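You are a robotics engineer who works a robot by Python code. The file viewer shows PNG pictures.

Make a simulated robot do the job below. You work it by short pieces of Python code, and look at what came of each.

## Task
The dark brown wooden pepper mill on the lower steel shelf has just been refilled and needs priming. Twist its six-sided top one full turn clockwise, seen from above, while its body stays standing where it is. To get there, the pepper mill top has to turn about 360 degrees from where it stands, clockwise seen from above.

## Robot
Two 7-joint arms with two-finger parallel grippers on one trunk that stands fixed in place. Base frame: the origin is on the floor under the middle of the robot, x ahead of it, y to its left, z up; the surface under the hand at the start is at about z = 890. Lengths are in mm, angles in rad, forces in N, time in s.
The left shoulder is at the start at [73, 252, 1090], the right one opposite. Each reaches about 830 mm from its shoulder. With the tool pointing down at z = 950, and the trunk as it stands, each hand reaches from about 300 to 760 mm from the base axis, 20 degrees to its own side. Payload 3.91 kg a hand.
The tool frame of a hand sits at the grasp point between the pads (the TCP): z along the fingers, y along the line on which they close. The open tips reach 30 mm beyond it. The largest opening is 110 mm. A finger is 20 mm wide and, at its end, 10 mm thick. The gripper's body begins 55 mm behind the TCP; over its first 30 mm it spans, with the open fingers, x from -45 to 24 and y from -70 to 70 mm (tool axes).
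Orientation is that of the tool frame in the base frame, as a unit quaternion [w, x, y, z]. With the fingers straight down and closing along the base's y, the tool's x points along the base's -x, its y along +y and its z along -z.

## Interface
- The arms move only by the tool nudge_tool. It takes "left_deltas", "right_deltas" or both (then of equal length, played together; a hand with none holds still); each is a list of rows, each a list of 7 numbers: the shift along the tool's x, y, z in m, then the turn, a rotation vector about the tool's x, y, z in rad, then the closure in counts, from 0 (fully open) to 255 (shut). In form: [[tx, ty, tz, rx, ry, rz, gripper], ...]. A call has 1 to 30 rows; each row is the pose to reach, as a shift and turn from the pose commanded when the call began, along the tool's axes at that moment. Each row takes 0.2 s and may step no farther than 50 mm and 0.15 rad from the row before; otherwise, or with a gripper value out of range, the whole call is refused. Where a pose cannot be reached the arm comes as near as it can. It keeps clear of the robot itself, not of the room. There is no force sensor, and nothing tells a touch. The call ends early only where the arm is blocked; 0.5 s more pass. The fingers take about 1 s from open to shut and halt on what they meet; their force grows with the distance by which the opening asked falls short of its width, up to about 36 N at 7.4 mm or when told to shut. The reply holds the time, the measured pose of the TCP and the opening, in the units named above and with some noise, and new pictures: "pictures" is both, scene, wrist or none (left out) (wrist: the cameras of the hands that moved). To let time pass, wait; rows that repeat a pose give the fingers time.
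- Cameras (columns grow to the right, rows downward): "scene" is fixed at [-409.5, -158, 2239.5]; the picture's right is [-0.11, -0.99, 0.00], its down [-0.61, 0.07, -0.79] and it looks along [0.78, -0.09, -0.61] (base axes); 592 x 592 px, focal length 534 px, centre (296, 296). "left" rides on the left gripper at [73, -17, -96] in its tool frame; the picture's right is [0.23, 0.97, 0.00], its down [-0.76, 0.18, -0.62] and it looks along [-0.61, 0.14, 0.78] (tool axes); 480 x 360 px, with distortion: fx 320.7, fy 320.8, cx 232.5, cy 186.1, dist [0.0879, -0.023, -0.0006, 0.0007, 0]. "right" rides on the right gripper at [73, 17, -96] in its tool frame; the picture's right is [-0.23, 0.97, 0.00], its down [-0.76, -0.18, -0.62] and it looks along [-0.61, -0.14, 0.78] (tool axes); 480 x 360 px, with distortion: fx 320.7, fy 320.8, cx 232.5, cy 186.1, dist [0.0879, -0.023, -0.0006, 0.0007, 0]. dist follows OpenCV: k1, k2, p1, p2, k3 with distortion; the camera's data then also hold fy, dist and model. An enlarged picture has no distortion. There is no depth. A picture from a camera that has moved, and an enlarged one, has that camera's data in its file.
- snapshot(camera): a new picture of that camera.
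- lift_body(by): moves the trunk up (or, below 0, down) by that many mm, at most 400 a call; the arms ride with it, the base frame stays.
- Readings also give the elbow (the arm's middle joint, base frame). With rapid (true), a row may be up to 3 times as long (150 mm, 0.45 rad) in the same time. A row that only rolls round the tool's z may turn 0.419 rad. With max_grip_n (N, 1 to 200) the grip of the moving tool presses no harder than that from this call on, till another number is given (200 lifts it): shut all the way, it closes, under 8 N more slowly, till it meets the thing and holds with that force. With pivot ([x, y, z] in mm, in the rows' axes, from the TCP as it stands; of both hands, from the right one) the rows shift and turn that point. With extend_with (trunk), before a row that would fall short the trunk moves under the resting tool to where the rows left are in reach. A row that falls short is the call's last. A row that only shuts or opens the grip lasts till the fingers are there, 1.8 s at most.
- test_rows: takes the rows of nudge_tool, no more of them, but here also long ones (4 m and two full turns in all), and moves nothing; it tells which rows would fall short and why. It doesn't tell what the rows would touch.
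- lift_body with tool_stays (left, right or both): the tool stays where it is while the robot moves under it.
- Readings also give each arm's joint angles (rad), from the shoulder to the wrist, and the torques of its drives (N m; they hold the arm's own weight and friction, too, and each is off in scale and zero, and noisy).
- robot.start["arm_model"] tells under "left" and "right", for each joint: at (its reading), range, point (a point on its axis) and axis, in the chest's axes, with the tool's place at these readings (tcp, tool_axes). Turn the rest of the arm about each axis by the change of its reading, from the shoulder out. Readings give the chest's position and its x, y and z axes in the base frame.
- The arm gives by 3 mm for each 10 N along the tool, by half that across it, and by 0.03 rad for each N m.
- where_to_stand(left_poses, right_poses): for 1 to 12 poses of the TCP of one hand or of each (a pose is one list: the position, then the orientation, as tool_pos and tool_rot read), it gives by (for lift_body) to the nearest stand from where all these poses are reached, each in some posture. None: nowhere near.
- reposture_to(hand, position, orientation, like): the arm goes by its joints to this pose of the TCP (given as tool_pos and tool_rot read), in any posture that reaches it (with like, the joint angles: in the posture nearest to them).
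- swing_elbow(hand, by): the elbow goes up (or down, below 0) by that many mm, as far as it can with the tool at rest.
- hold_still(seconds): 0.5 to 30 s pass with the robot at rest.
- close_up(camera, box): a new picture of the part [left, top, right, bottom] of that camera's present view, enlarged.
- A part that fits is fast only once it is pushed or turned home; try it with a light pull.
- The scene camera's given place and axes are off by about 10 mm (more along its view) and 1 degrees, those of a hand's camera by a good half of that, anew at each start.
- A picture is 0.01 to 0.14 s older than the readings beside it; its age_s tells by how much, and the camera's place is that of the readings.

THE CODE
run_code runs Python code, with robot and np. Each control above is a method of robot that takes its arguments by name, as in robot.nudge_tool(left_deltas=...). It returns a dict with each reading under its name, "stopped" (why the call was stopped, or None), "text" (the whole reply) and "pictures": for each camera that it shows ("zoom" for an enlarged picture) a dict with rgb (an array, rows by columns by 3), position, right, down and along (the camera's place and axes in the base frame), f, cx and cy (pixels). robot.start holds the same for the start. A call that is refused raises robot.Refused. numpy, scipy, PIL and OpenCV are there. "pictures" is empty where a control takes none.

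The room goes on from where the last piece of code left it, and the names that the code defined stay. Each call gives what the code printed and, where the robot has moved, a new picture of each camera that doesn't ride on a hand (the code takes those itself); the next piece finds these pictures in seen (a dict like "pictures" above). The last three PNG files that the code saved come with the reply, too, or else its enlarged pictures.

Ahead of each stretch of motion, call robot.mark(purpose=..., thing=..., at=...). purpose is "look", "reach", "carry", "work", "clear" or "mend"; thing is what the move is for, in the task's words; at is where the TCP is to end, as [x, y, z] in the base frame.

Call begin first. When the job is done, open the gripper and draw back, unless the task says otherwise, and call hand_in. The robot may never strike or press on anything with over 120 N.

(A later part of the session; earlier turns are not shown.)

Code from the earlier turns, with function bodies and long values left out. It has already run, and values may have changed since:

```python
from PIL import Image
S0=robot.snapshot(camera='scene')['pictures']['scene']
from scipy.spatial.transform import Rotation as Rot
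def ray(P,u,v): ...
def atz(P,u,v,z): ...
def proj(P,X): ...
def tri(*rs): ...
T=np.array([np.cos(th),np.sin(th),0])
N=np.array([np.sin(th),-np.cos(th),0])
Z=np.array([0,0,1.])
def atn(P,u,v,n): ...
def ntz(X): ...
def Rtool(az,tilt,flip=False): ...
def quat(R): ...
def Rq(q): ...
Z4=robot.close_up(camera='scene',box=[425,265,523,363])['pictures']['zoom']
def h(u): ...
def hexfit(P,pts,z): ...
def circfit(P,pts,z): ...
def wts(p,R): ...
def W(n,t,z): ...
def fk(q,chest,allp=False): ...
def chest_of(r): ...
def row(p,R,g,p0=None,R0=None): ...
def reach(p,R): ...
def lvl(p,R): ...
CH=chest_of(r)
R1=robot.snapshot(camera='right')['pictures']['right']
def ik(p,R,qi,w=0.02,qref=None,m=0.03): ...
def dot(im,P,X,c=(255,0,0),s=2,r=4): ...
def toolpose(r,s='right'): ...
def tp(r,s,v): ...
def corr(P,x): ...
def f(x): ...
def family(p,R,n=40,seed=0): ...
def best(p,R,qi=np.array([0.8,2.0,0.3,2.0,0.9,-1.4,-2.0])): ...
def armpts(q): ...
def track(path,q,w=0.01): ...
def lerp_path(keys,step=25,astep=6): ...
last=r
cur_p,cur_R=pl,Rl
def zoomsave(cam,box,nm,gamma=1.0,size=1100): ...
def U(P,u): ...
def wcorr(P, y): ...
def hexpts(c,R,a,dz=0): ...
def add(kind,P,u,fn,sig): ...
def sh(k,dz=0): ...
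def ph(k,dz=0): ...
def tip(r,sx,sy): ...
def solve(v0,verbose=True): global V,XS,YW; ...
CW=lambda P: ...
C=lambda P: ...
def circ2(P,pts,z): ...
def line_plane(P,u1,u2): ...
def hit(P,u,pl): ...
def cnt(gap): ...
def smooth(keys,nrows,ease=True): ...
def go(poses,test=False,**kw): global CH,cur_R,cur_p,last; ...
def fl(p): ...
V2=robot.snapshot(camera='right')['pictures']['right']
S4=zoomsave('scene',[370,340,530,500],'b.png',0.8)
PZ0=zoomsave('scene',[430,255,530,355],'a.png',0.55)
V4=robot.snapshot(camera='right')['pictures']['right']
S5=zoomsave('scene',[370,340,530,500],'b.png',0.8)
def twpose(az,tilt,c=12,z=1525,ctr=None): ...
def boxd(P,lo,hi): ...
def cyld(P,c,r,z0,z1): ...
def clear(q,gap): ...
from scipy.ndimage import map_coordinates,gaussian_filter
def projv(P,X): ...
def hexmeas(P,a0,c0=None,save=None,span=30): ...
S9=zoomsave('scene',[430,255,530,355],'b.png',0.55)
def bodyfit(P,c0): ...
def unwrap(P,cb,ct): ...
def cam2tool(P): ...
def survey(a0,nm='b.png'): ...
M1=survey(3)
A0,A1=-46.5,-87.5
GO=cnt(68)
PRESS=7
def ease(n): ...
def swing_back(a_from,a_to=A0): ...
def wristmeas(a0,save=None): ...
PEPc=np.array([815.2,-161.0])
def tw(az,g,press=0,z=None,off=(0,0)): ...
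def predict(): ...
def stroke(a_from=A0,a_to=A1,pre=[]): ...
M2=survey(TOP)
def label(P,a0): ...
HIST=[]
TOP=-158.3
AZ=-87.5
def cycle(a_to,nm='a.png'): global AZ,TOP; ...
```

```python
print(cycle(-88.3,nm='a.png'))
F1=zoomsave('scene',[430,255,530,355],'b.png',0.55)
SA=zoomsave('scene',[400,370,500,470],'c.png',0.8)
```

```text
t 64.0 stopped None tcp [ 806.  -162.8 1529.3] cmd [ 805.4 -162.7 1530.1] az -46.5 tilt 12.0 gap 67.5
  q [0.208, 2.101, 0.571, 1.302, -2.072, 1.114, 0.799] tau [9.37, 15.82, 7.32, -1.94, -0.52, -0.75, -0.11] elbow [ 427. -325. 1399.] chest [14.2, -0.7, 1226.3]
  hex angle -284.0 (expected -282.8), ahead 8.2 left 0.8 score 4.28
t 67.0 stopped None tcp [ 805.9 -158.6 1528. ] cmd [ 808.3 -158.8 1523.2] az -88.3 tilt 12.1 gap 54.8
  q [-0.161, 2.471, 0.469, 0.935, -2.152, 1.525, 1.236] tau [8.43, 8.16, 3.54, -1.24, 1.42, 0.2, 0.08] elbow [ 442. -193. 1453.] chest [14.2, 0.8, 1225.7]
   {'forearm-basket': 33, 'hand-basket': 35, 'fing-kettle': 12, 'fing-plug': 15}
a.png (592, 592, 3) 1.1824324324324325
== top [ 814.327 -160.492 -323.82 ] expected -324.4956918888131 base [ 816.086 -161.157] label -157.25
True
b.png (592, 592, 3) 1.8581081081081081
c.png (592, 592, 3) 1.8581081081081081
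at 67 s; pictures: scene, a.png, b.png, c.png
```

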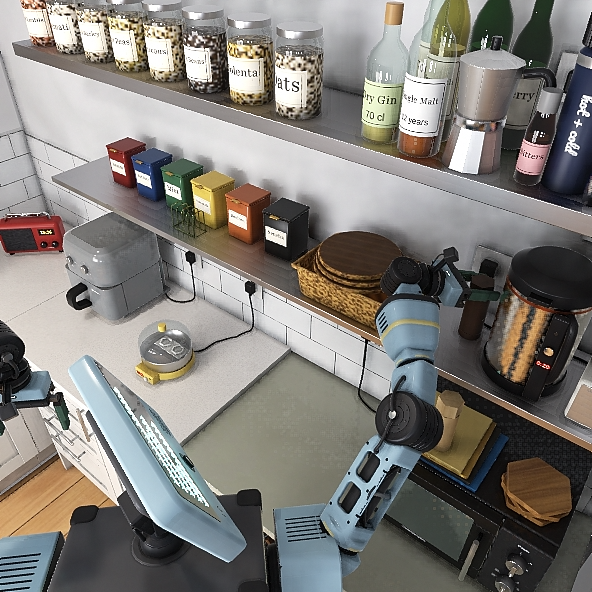

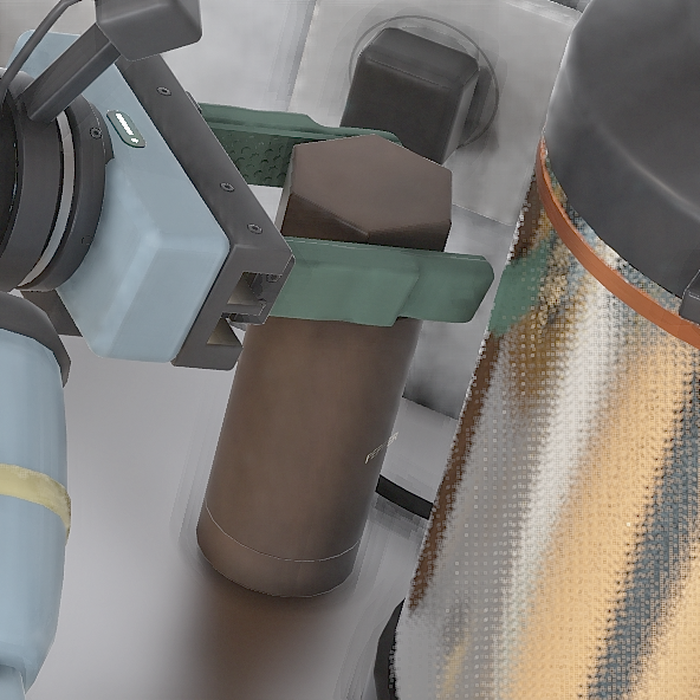

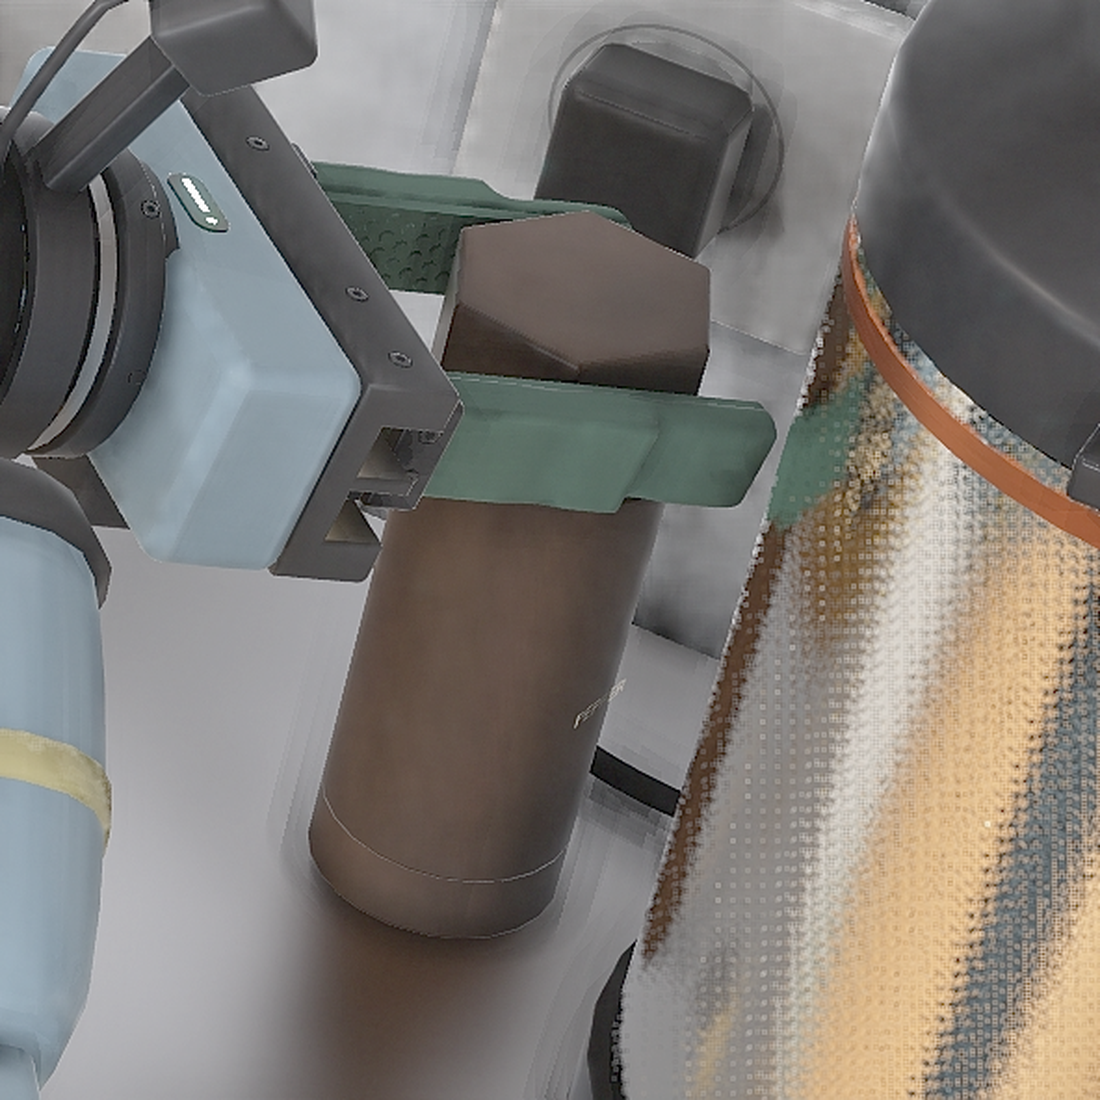

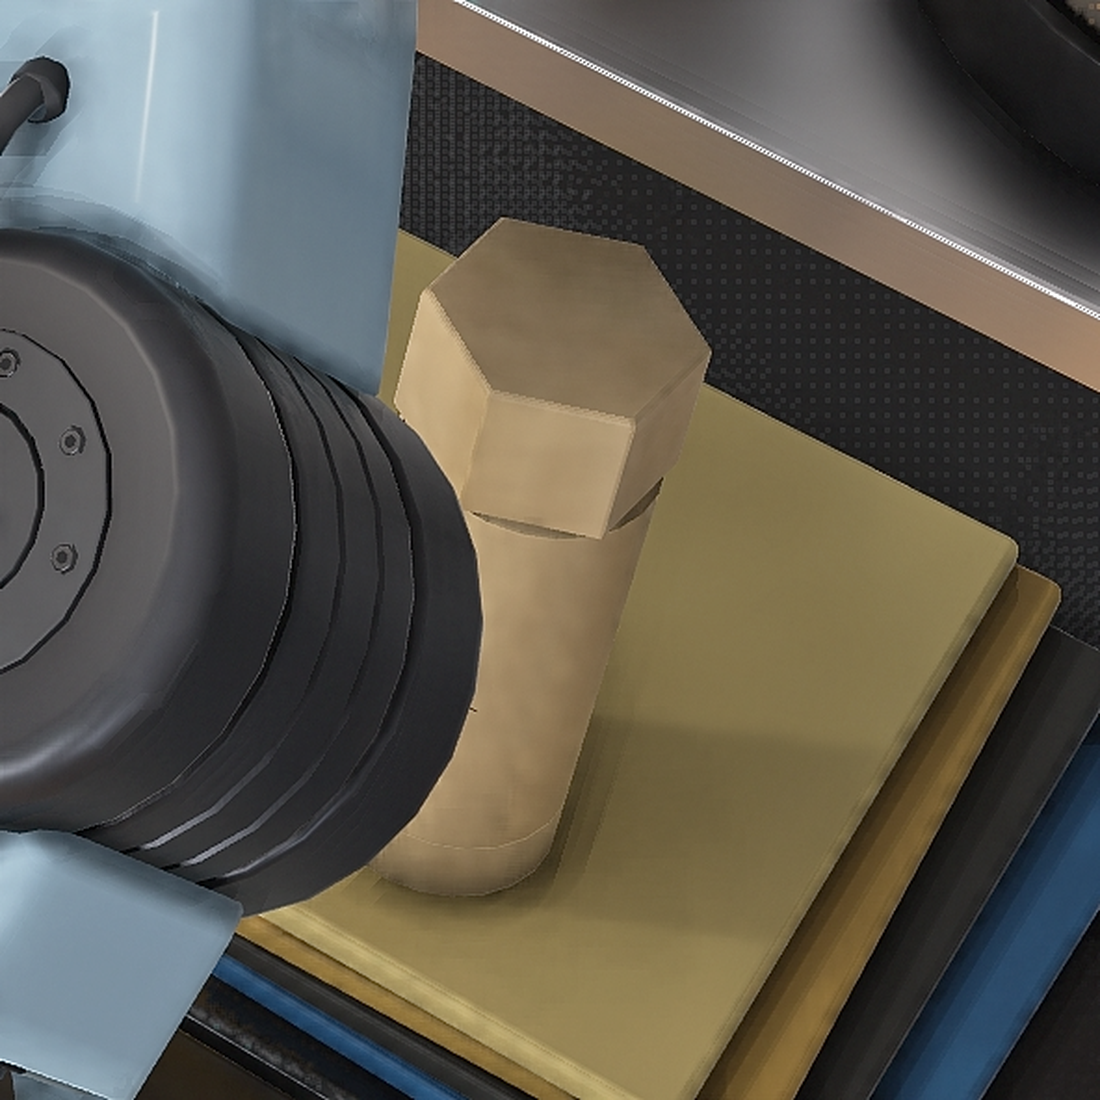

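```python
a=np.array([atz(C(SA),*U(SA,u),1340) for u in [(423,291),(502,218),(643,245),(712,353),(633,420),(491,392)]]);print('parked salt',ntz(a.mean(0)),np.degrees(np.arctan2(*(a-a.mean(0))[:,[1,0]].T)))
b=np.array([atz(C(S5),*U(S5,u),1340) for u in [(471,388),(519,342),(607,358),(650,427)]]);print('at set-down',ntz((b[0]+b[3])/2))
def key(az,d,z,gap,tilt=12):
    u=np.array([np.cos(np.radians(az+44.7)),np.sin(np.radians(az+44.7))]);c=np.array([815,-164])-(10+d)*u;return (c[0],c[1],z,az,tilt,gap)
c=ntz(cur_p)
keys=[(c[0],c[1],c[2],-88.3,12.7,70),key(-82,22,1530,72),key(-68,75,1531,74),(660,-150,1515,-52,14,76),(609,-180,1455,-45,17,76),(599,-205,1374,-41,19,76),(606,-209,1308,-40,20,76),(637,-208,1281.5,-40,20,76)]
ps=smooth(keys,20)
q=np.array(last['right_joint angles']);prev=(cur_p,cur_R)
for p,R,g in ps:
    q,e,er=ik(p,R,q,w=0.01)
    mill=R.T@(W(816,-161,1525)-p)
    print(ntz(p).round(),round(np.linalg.norm(p-prev[0])),round(Rot.from_matrix(prev[1].T@R).magnitude(),2),'mill y,z',mill[1:].round(),clear(q,110*(1-g/255)));prev=(p,R)
go(ps,test=True)
```

```text
parked salt [ 642.619 -206.14  1340.   ] [  68.664    8.019  -52.195 -114.637 -171.672  127.568]
at set-down [ 641.815 -206.252 1340.   ]
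[ 804. -155. 1525.] 6 0.03 mill y,z [-3. 12.] {'forearm-basket': 37, 'hand-basket': 33, 'fing-kettle': 8, 'fing-plug': 12}
[ 798. -150. 1528.] 9 0.04 mill y,z [-3. 21.] {'hand-basket': 33, 'fing-kettle': 13, 'fing-plug': 19}
[ 788. -144. 1530.] 11 0.05 mill y,z [-3. 32.] {'hand-basket': 34, 'fing-kettle': 17, 'fing-plug': 29}
[ 776. -139. 1531.] 14 0.06 mill y,z [-4. 46.] {'hand-basket': 34, 'fing-kettle': 22}
[ 760. -134. 1531.] 17 0.08 mill y,z [-3. 63.] {'hand-basket': 35, 'fing-kettle': 29}
[ 741. -130. 1531.] 19 0.08 mill y,z [-3. 81.] {'fing-kettle': 36}
[ 719. -132. 1530.] 22 0.09 mill y,z [ -4. 100.] {}
[ 695. -138. 1526.] 25 0.09 mill y,z [ -7. 120.] {}
[ 671. -146. 1519.] 27 0.08 mill y,z [ -8. 140.] {}
[ 648. -155. 1508.] 27 0.07 mill y,z [-10. 159.] {}
[ 624. -167. 1484.] 36 0.05 mill y,z [-15. 173.] {}
[ 609. -180. 1456.] 34 0.04 mill y,z [-20. 177.] {}
[ 603. -191. 1426.] 32 0.04 mill y,z [-25. 173.] {'fing-shelf': 35}
[ 600. -201. 1395.] 33 0.03 mill y,z [-29. 165.] {'fing-shelf': 25, 'fing-salt': 39}
[ 599. -206. 1365.] 30 0.02 mill y,z [-30. 155.] {'fing-shelf': 24, 'fing-salt': 22}
[ 601. -208. 1335.] 30 0.01 mill y,z [-30. 141.] {'fing-shelf': 40, 'fing-salt': 20}
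[ 605. -209. 1312.] 24 0.01 mill y,z [-31. 128.] {'fing-salt': 20}
[ 614. -209. 1297.] 17 0.0 mill y,z [-31. 115.] {'fing-salt': 20}
[ 627. -208. 1287.] 17 0.0 mill y,z [-32.  99.] {'hand-salt': 34, 'fing-salt': 19}
[ 637. -208. 1282.] 11 0.0 mill y,z [-32.  88.] {'hand-salt': 24, 'fing-salt': 19}
every row is in reach
at 67 s; pictures: scene
```

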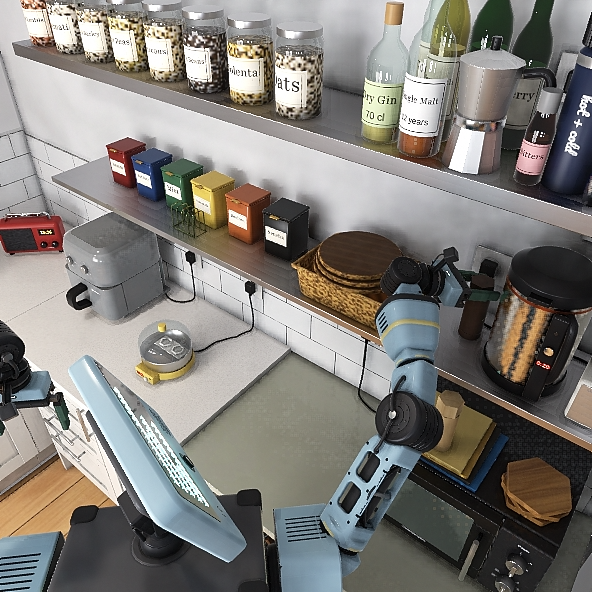

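```python
robot.mark(purpose='clear',thing='pepper mill top',at=fl(ps[7][0]))
r=go([(cur_p,cur_R,cnt(70))])
robot.mark(purpose='reach',thing='salt mill on the boards',at=fl(ps[-1][0]))
r=go(ps)
V6=robot.snapshot(camera='right')['pictures']['right']
Image.fromarray(np.hstack([V4['rgb'],V6['rgb']])).resize((1440,540),Image.LANCZOS).save('a.png')
F2=survey(-324)
print(label(F2,-324),label(PZ0,36))
```

```text
t 67.9 stopped None tcp [ 808.6 -157.2 1523.9] cmd [ 808.3 -158.8 1523.2] az -88.3 tilt 12.7 gap 69.9
  q [-0.164, 2.47, 0.469, 0.937, -2.145, 1.527, 1.236] tau [14.47, 11.68, 4.53, -3.65, -0.9, -0.25, -0.06] elbow [ 440. -199. 1451.] chest [15.5, 0.5, 1225.3]
t 72.6 stopped None tcp [ 637.7 -206.8 1281.2] cmd [ 637.  -208.  1281.5] az -40.3 tilt 20.0 gap 76.0
  q [0.162, 1.07, 1.101, 2.379, -2.433, 1.761, 0.567] tau [3.96, 14.41, 4.67, -0.08, -0.5, -0.68, -0.11] elbow [ 411. -374. 1082.] chest [15.6, 0.5, 1224.8]
b.png (592, 592, 3) 1.8581081081081081
top [ 815.512 -161.361 -322.13 ] base [ 815.692 -161.389]
(array([ 815.504, -161.362, -322.132]), array([ 815.678, -161.39 ]), np.float64(-157.0)) (array([ 817.349, -160.14 ,   36.49 ]), array([ 817.694, -159.996]), np.float64(-158.5))
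at 73 s; pictures: scene, a.png, b.png, c.png
```

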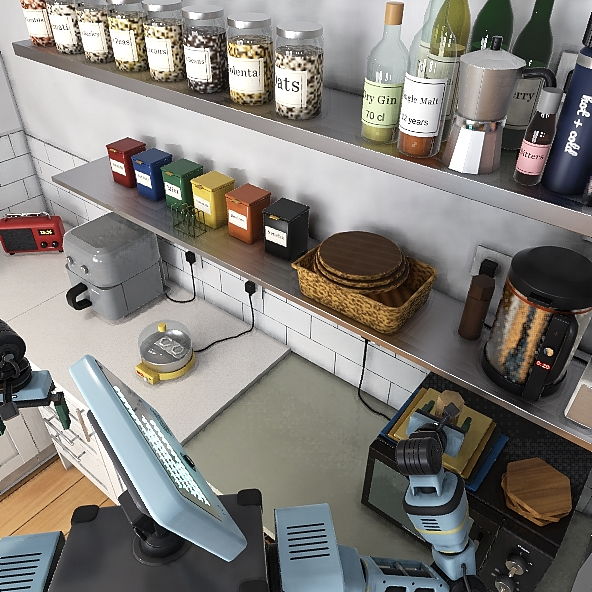

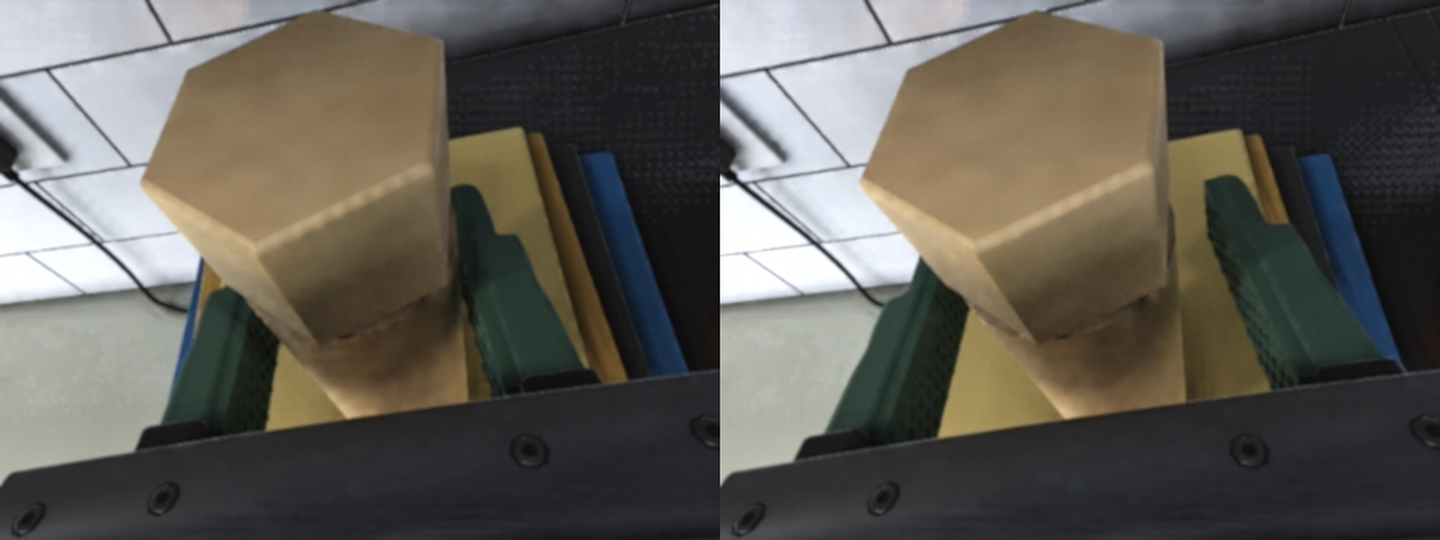

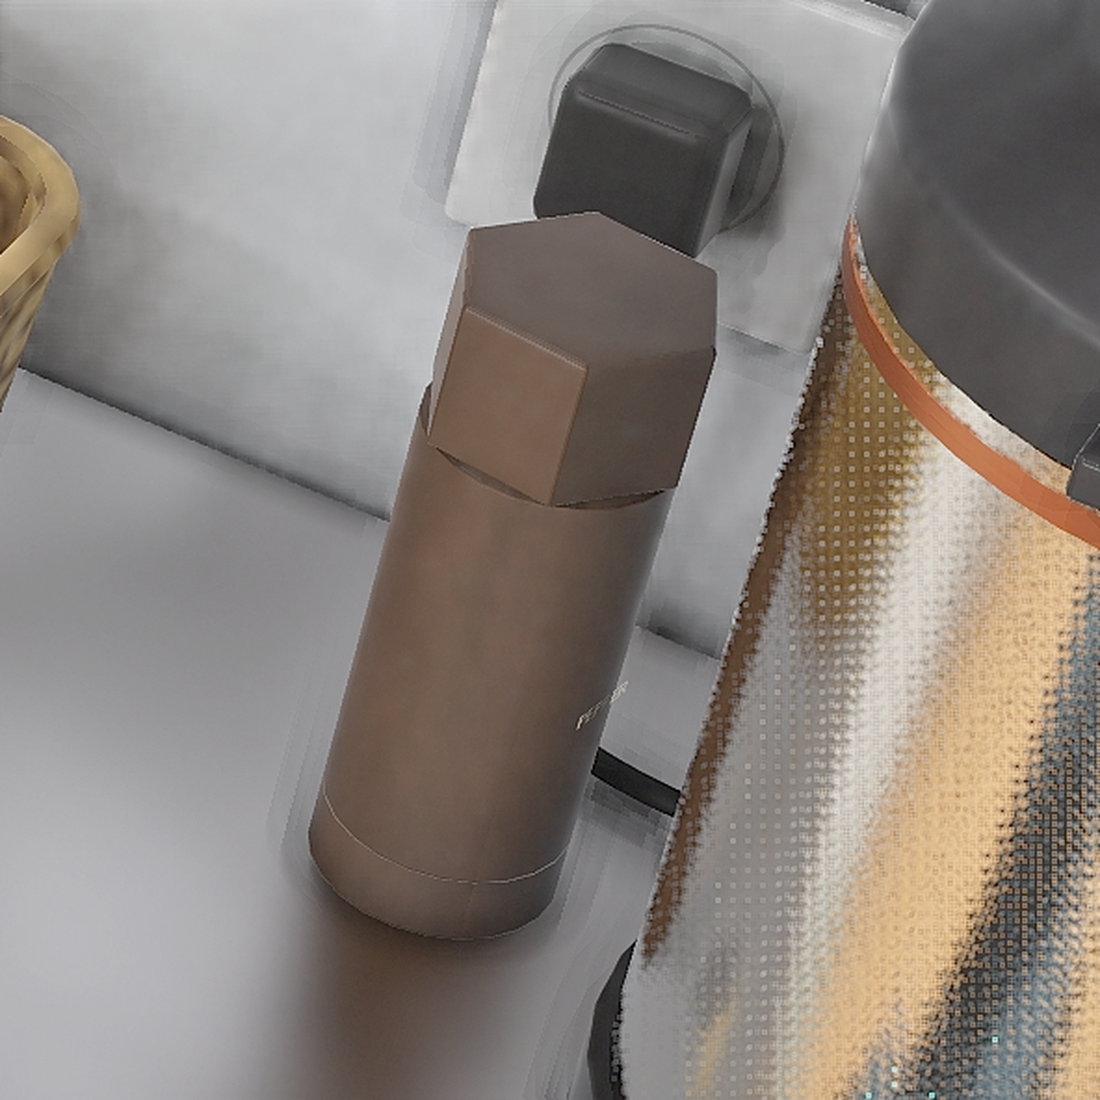

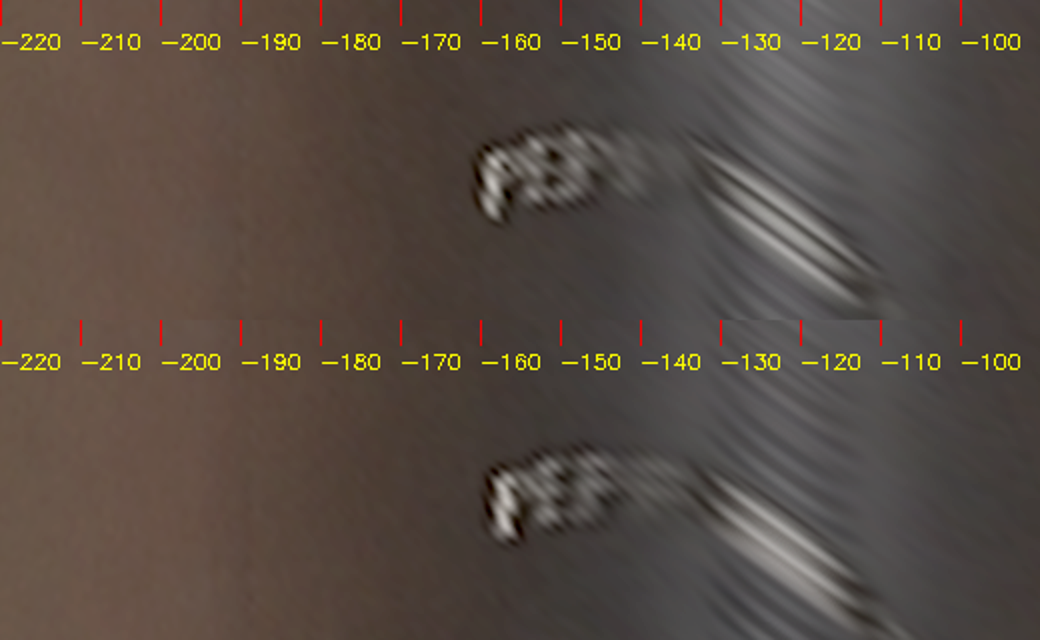

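```python
print('my tracking predicted',q,'actual',last['right_joint angles'])
print('microwave door', ntz(atz(CW(R1),*h((128,78)),1148)), [ntz(atz(C(S4),*U(S4,u),1148)) for u in ((3,732),(38,684),(50,678))])
def clear2(q):
    p,R,o=armpts(q);out={}
    for k,P in o.items():
        P=np.column_stack([P@N,P@T,P[:,2]])
        for nm,d in (('mw',boxd(P,[548,-560,890],[910,-70,1152])),('boards',boxd(P,[592,-330,1150],[800,-72,1188])),('shelf',boxd(P,[658,-900,1368],[920,900,1387]))):
            if d.min()<90:out[k+'-'+nm]=round(float(d.min()))
    return out
up=smooth([(637,-208,1281.5,-40,20,0),(634,-208,1291,-40,20,0),(613,-207,1310,-40,20,0),(606,-188,1410,-42,20,0),(611,-170,1485,-44,20,0),(655,-164,1503,-45,20,0),(716,-163.5,1494,-45,20,0),(722.5,-163.5,1479.5,-45,20,0)],20)
qq=np.array(last['right_joint angles'])
for p,R,g in up:
    qq,e,er=ik(p,R,qq,w=0.01);print(ntz(p).round(),qq,ntz(fk(qq,CH,True)[2][3]).round(),clear2(qq))
go(up,test=True)
```

```text
my tracking predicted [ 1.708  2.135 -0.991  2.376 -2.231  1.161  1.11 ] actual [0.162, 1.07, 1.101, 2.379, -2.433, 1.761, 0.567]
microwave door [ 559.659  -72.833 1148.   ] [array([ 559.83 ,  -72.085, 1148.   ]), array([ 585.142,  -71.104, 1148.   ]), array([ 590.042,  -73.122, 1148.   ])]
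[ 635. -208. 1288.] [ 0.172  1.085  1.112  2.373 -2.413  1.775  0.567] [ 416. -374. 1087.] {'forearm-mw': 84, 'elbow-mw': 66, 'hand-boards': 79, 'hand-shelf': 71}
[ 631. -208. 1295.] [ 0.183  1.107  1.121  2.375 -2.394  1.8    0.576] [ 419. -374. 1094.] {'forearm-mw': 85, 'elbow-mw': 63, 'hand-boards': 88, 'hand-shelf': 74}
[ 619. -208. 1303.] [ 0.198  1.129  1.141  2.396 -2.363  1.845  0.593] [ 423. -375. 1101.] {'forearm-mw': 84, 'elbow-mw': 59, 'hand-shelf': 82}
[ 612. -207. 1314.] [ 0.214  1.165  1.151  2.395 -2.334  1.877  0.611] [ 427. -376. 1112.] {'forearm-mw': 82, 'elbow-mw': 55, 'hand-shelf': 86}
[ 610. -205. 1329.] [ 0.23   1.22   1.151  2.373 -2.306  1.897  0.636] [ 433. -378. 1130.] {'forearm-mw': 82, 'elbow-mw': 49, 'hand-shelf': 87}
[ 608. -201. 1348.] [ 0.244  1.291  1.147  2.34  -2.274  1.915  0.671] [ 439. -380. 1153.] {'forearm-mw': 87, 'elbow-mw': 44, 'hand-shelf': 89}
[ 607. -197. 1370.] [ 0.255  1.374  1.141  2.297 -2.241  1.928  0.711] [ 443. -382. 1180.] {'elbow-mw': 45}
[ 606. -192. 1393.] [ 0.261  1.461  1.137  2.244 -2.207  1.933  0.749] [ 445. -383. 1209.] {'elbow-mw': 52}
[ 606. -187. 1417.] [ 0.262  1.545  1.136  2.184 -2.177  1.932  0.777] [ 445. -382. 1237.] {'elbow-mw': 69}
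[ 607. -181. 1443.] [ 0.258  1.635  1.137  2.11  -2.147  1.924  0.799] [ 444. -379. 1267.] {'elbow-mw': 88}
[ 608. -175. 1467.] [ 0.249  1.718  1.14   2.033 -2.124  1.912  0.811] [ 441. -375. 1294.] {}
[ 611. -170. 1485.] [ 0.239  1.777  1.14   1.972 -2.113  1.901  0.816] [ 439. -370. 1313.] {}
[ 626. -166. 1496.] [ 0.216  1.816  1.129  1.899 -2.125  1.859  0.806] [ 439. -365. 1325.] {}
[ 650. -164. 1503.] [ 0.183  1.841  1.112  1.817 -2.146  1.793  0.784] [ 440. -359. 1332.] {}
[ 671. -164. 1502.] [ 0.156  1.847  1.097  1.761 -2.162  1.735  0.766] [ 442. -357. 1333.] {}
[ 692. -164. 1500.] [ 0.129  1.851  1.084  1.708 -2.175  1.677  0.75 ] [ 444. -354. 1333.] {}
[ 707. -164. 1497.] [ 0.108  1.853  1.073  1.671 -2.184  1.633  0.74 ] [ 446. -352. 1333.] {'hand-shelf': 88}
[ 716. -163. 1494.] [ 0.095  1.851  1.066  1.653 -2.19   1.608  0.737] [ 448. -351. 1331.] {'hand-shelf': 84}
[ 720. -163. 1486.] [ 0.088  1.835  1.06   1.664 -2.2    1.597  0.742] [ 449. -352. 1326.] {'hand-shelf': 76}
[ 722. -163. 1480.] [ 0.084  1.82   1.055  1.679 -2.209  1.592  0.748] [ 450. -354. 1321.] {'hand-shelf': 69}
every row is in reach
at 73 s; pictures: scene
```

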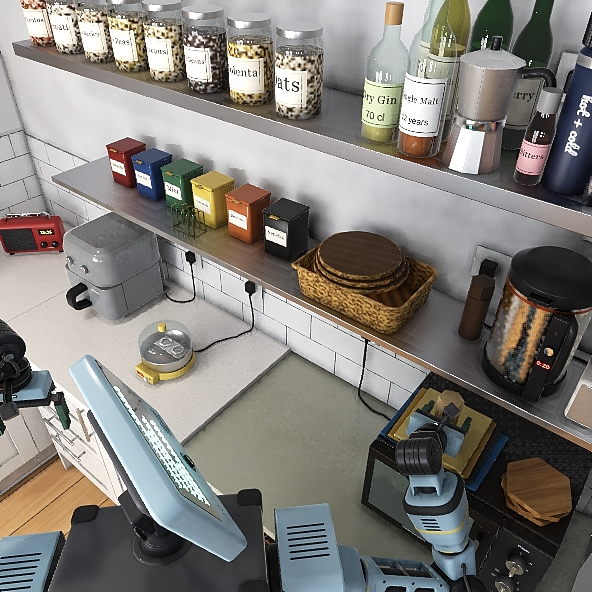

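```python
r=go([(cur_p,cur_R,255)],max_grip_n=28)
if 48<r['right_finger_gap']<55:
    robot.mark(purpose='carry',thing='salt mill, back to its place on the shelf',at=fl(up[-1][0]))
    r=go(up)
    V7=robot.snapshot(camera='right')['pictures']['right']
    Image.fromarray(np.hstack([V2['rgb'],V7['rgb']])).resize((1440,540),Image.LANCZOS).save('a.png')
    S11=zoomsave('scene',[400,250,520,370],'b.png',0.8)
```

```text
t 74.3 stopped None tcp [ 638.1 -206.6 1281.1] cmd [ 637.  -208.  1281.5] az -40.1 tilt 19.8 gap 51.5
  q [0.162, 1.07, 1.1, 2.377, -2.435, 1.759, 0.567] tau [4.04, 14.61, 4.68, -0.15, -0.54, -0.78, -0.09] elbow [ 411. -374. 1082.] chest [15.7, 0.5, 1224.8]
t 78.7 stopped None tcp [ 722.2 -164.3 1481.7] cmd [ 722.5 -163.5 1479.5] az -44.9 tilt 19.4 gap 51.5
  q [0.101, 1.82, 1.03, 1.686, -2.21, 1.581, 0.752] tau [5.68, 14.4, 5.39, -0.88, 0.03, -0.33, 0.04] elbow [ 450. -355. 1325.] chest [15.2, 0.7, 1225.1]
b.png (592, 592, 3) 1.8581081081081081
at 79 s; pictures: scene, a.png, b.png
```

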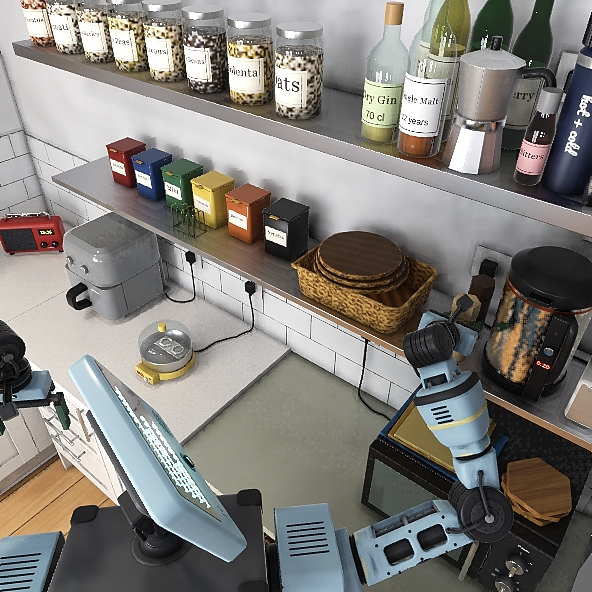

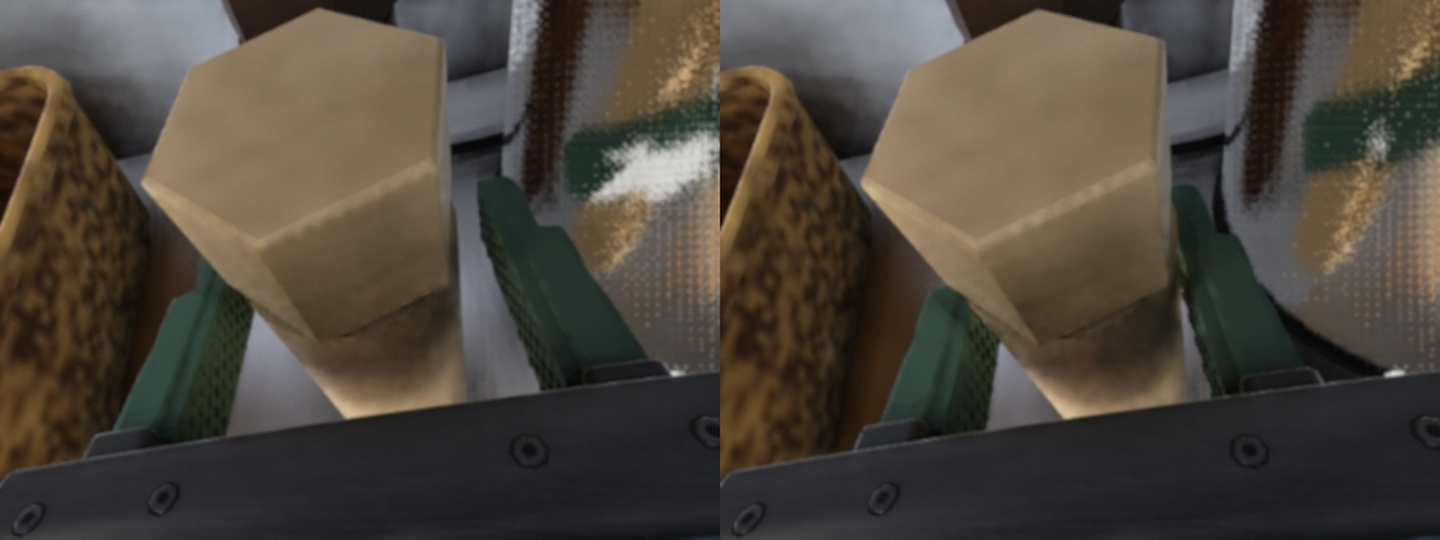

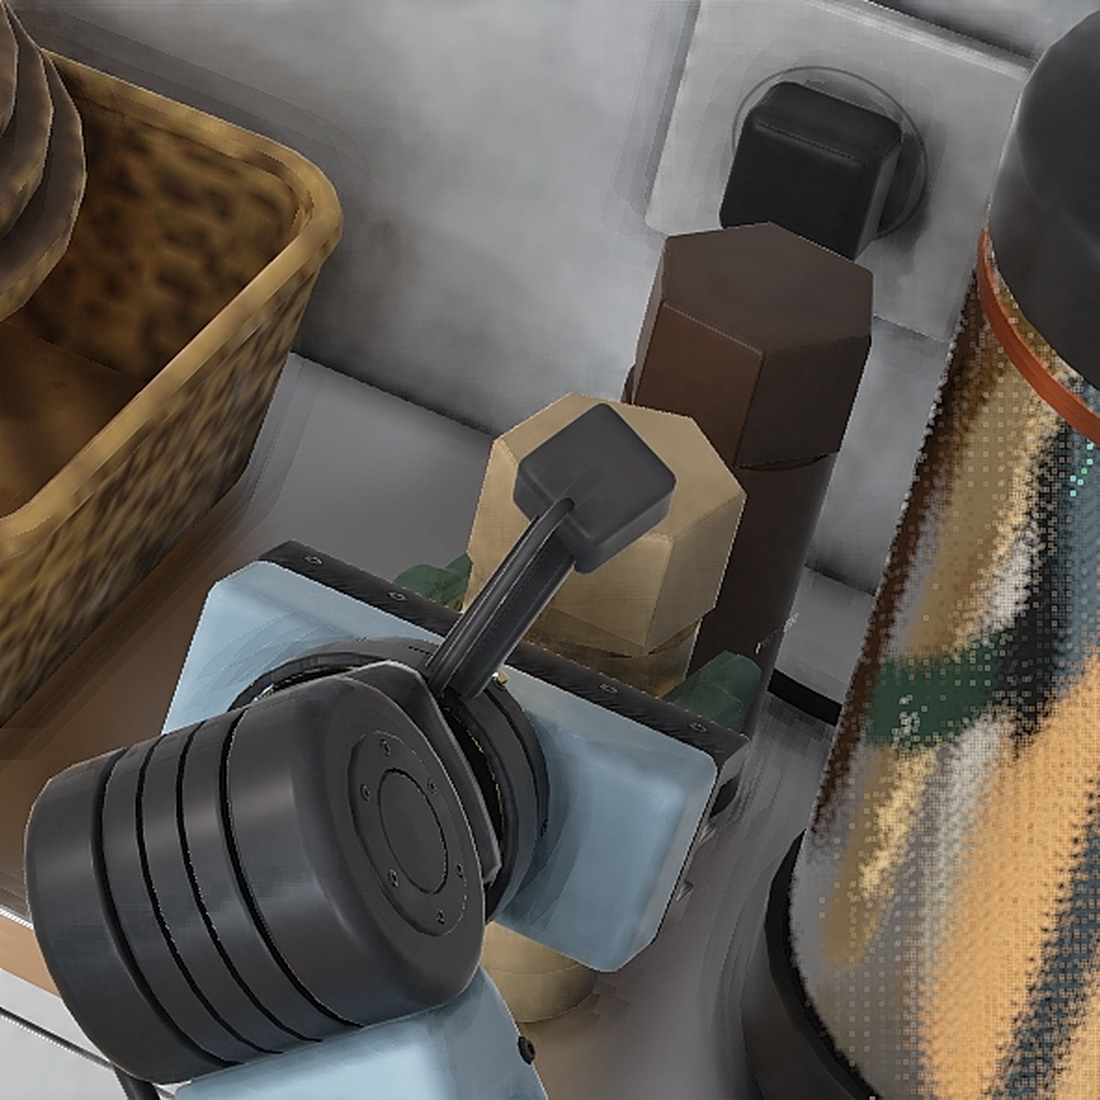

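```python
ps=smooth([(722.5,-163.5,1479.5,-45,20,74),(660,-163,1492,-45,16,74),(570,-162,1500,-45,8,110)],7)
go(ps,test=True)
robot.mark(purpose='clear',thing='salt mill',at=fl(ps[-1][0]))
r=go([(cur_p,cur_R,cnt(74))]+ps)
E1=zoomsave('scene',[425,265,523,363],'a.png',0.6)
E2=robot.snapshot(camera='scene')['pictures']['scene']
d=np.abs(gaussian_filter(E2['rgb'].astype(float),(1,1,0))-gaussian_filter(S0['rgb'].astype(float),(1,1,0))).max(2)
Image.fromarray(np.hstack([E2['rgb'],np.repeat(np.clip(d*4,0,255).astype(np.uint8)[...,None],3,2)])).save('b.png')
print('pepper',hexmeas(E1,36,c0=np.array([816,-161]),span=12),'start',hexmeas(Z4,36,c0=np.array([817,-160]),span=12))
print('salt',hexmeas(E1,63,c0=np.array([727,-163]),span=12),'start',hexmeas(Z4,63,c0=np.array([727,-163]),span=12))
```

```text
every row is in reach
t 81.2 stopped None tcp [ 568.6 -162.  1500.2] cmd [ 570. -162. 1500.] az -45.0 tilt 8.1 gap 109.6
  q [0.323, 1.77, 1.11, 2.159, -2.213, 1.909, 0.89] tau [4.49, 12.68, 4.38, -2.97, -0.82, -0.48, -0.12] elbow [ 437. -375. 1312.] chest [14.6, -0.3, 1224.8]
a.png (592, 592, 3) 1.8581081081081081
pepper (array([ 815.54 , -161.397,   37.711]), np.float64(5.712058935583756)) start (array([ 817.304, -159.948,   36.867]), np.float64(5.776555695292077))
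salt (array([ 728.194, -162.345,   62.468]), np.float64(5.074830531554553)) start (array([ 729.147, -162.768,   62.664]), np.float64(6.1431647371747715))
at 81 s; pictures: scene, a.png, b.png
```

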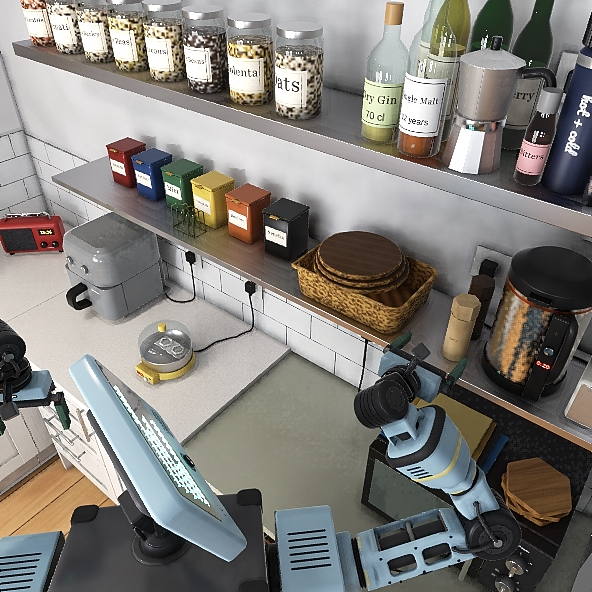

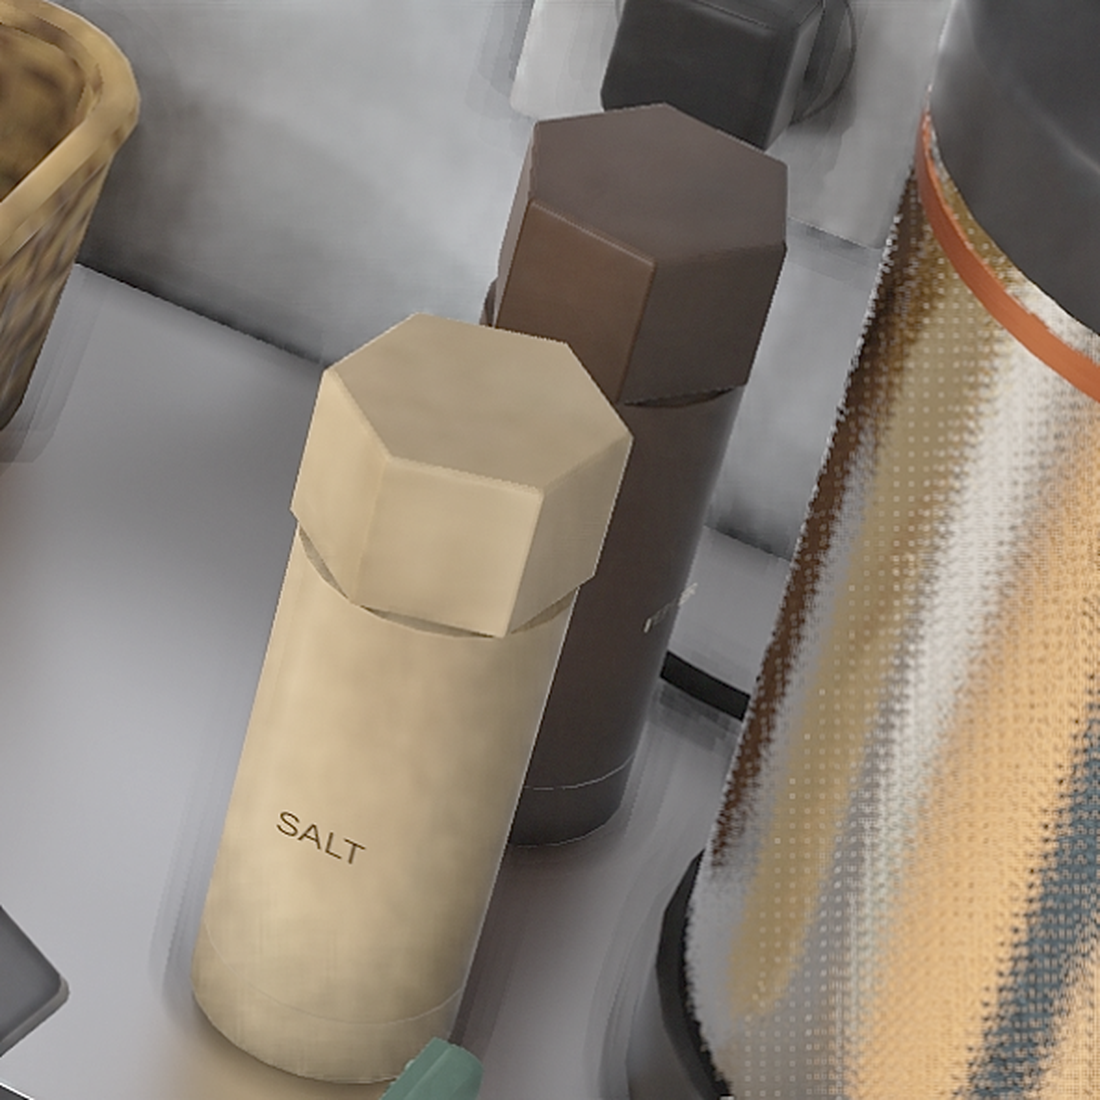

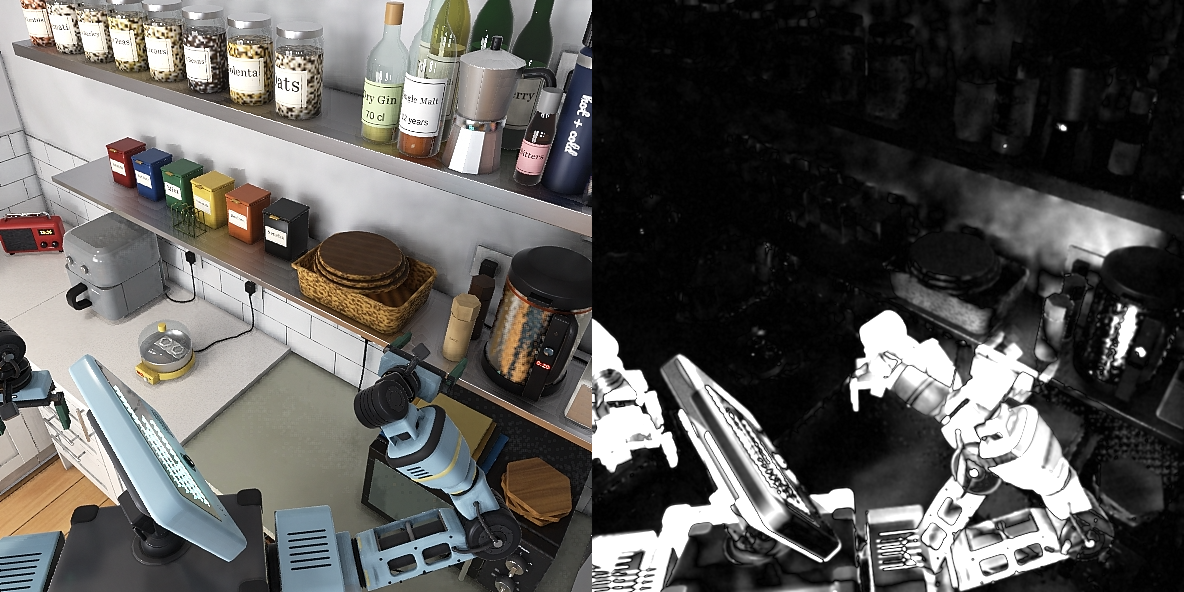

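Request:
hand_in()

```text
Handed in.
```

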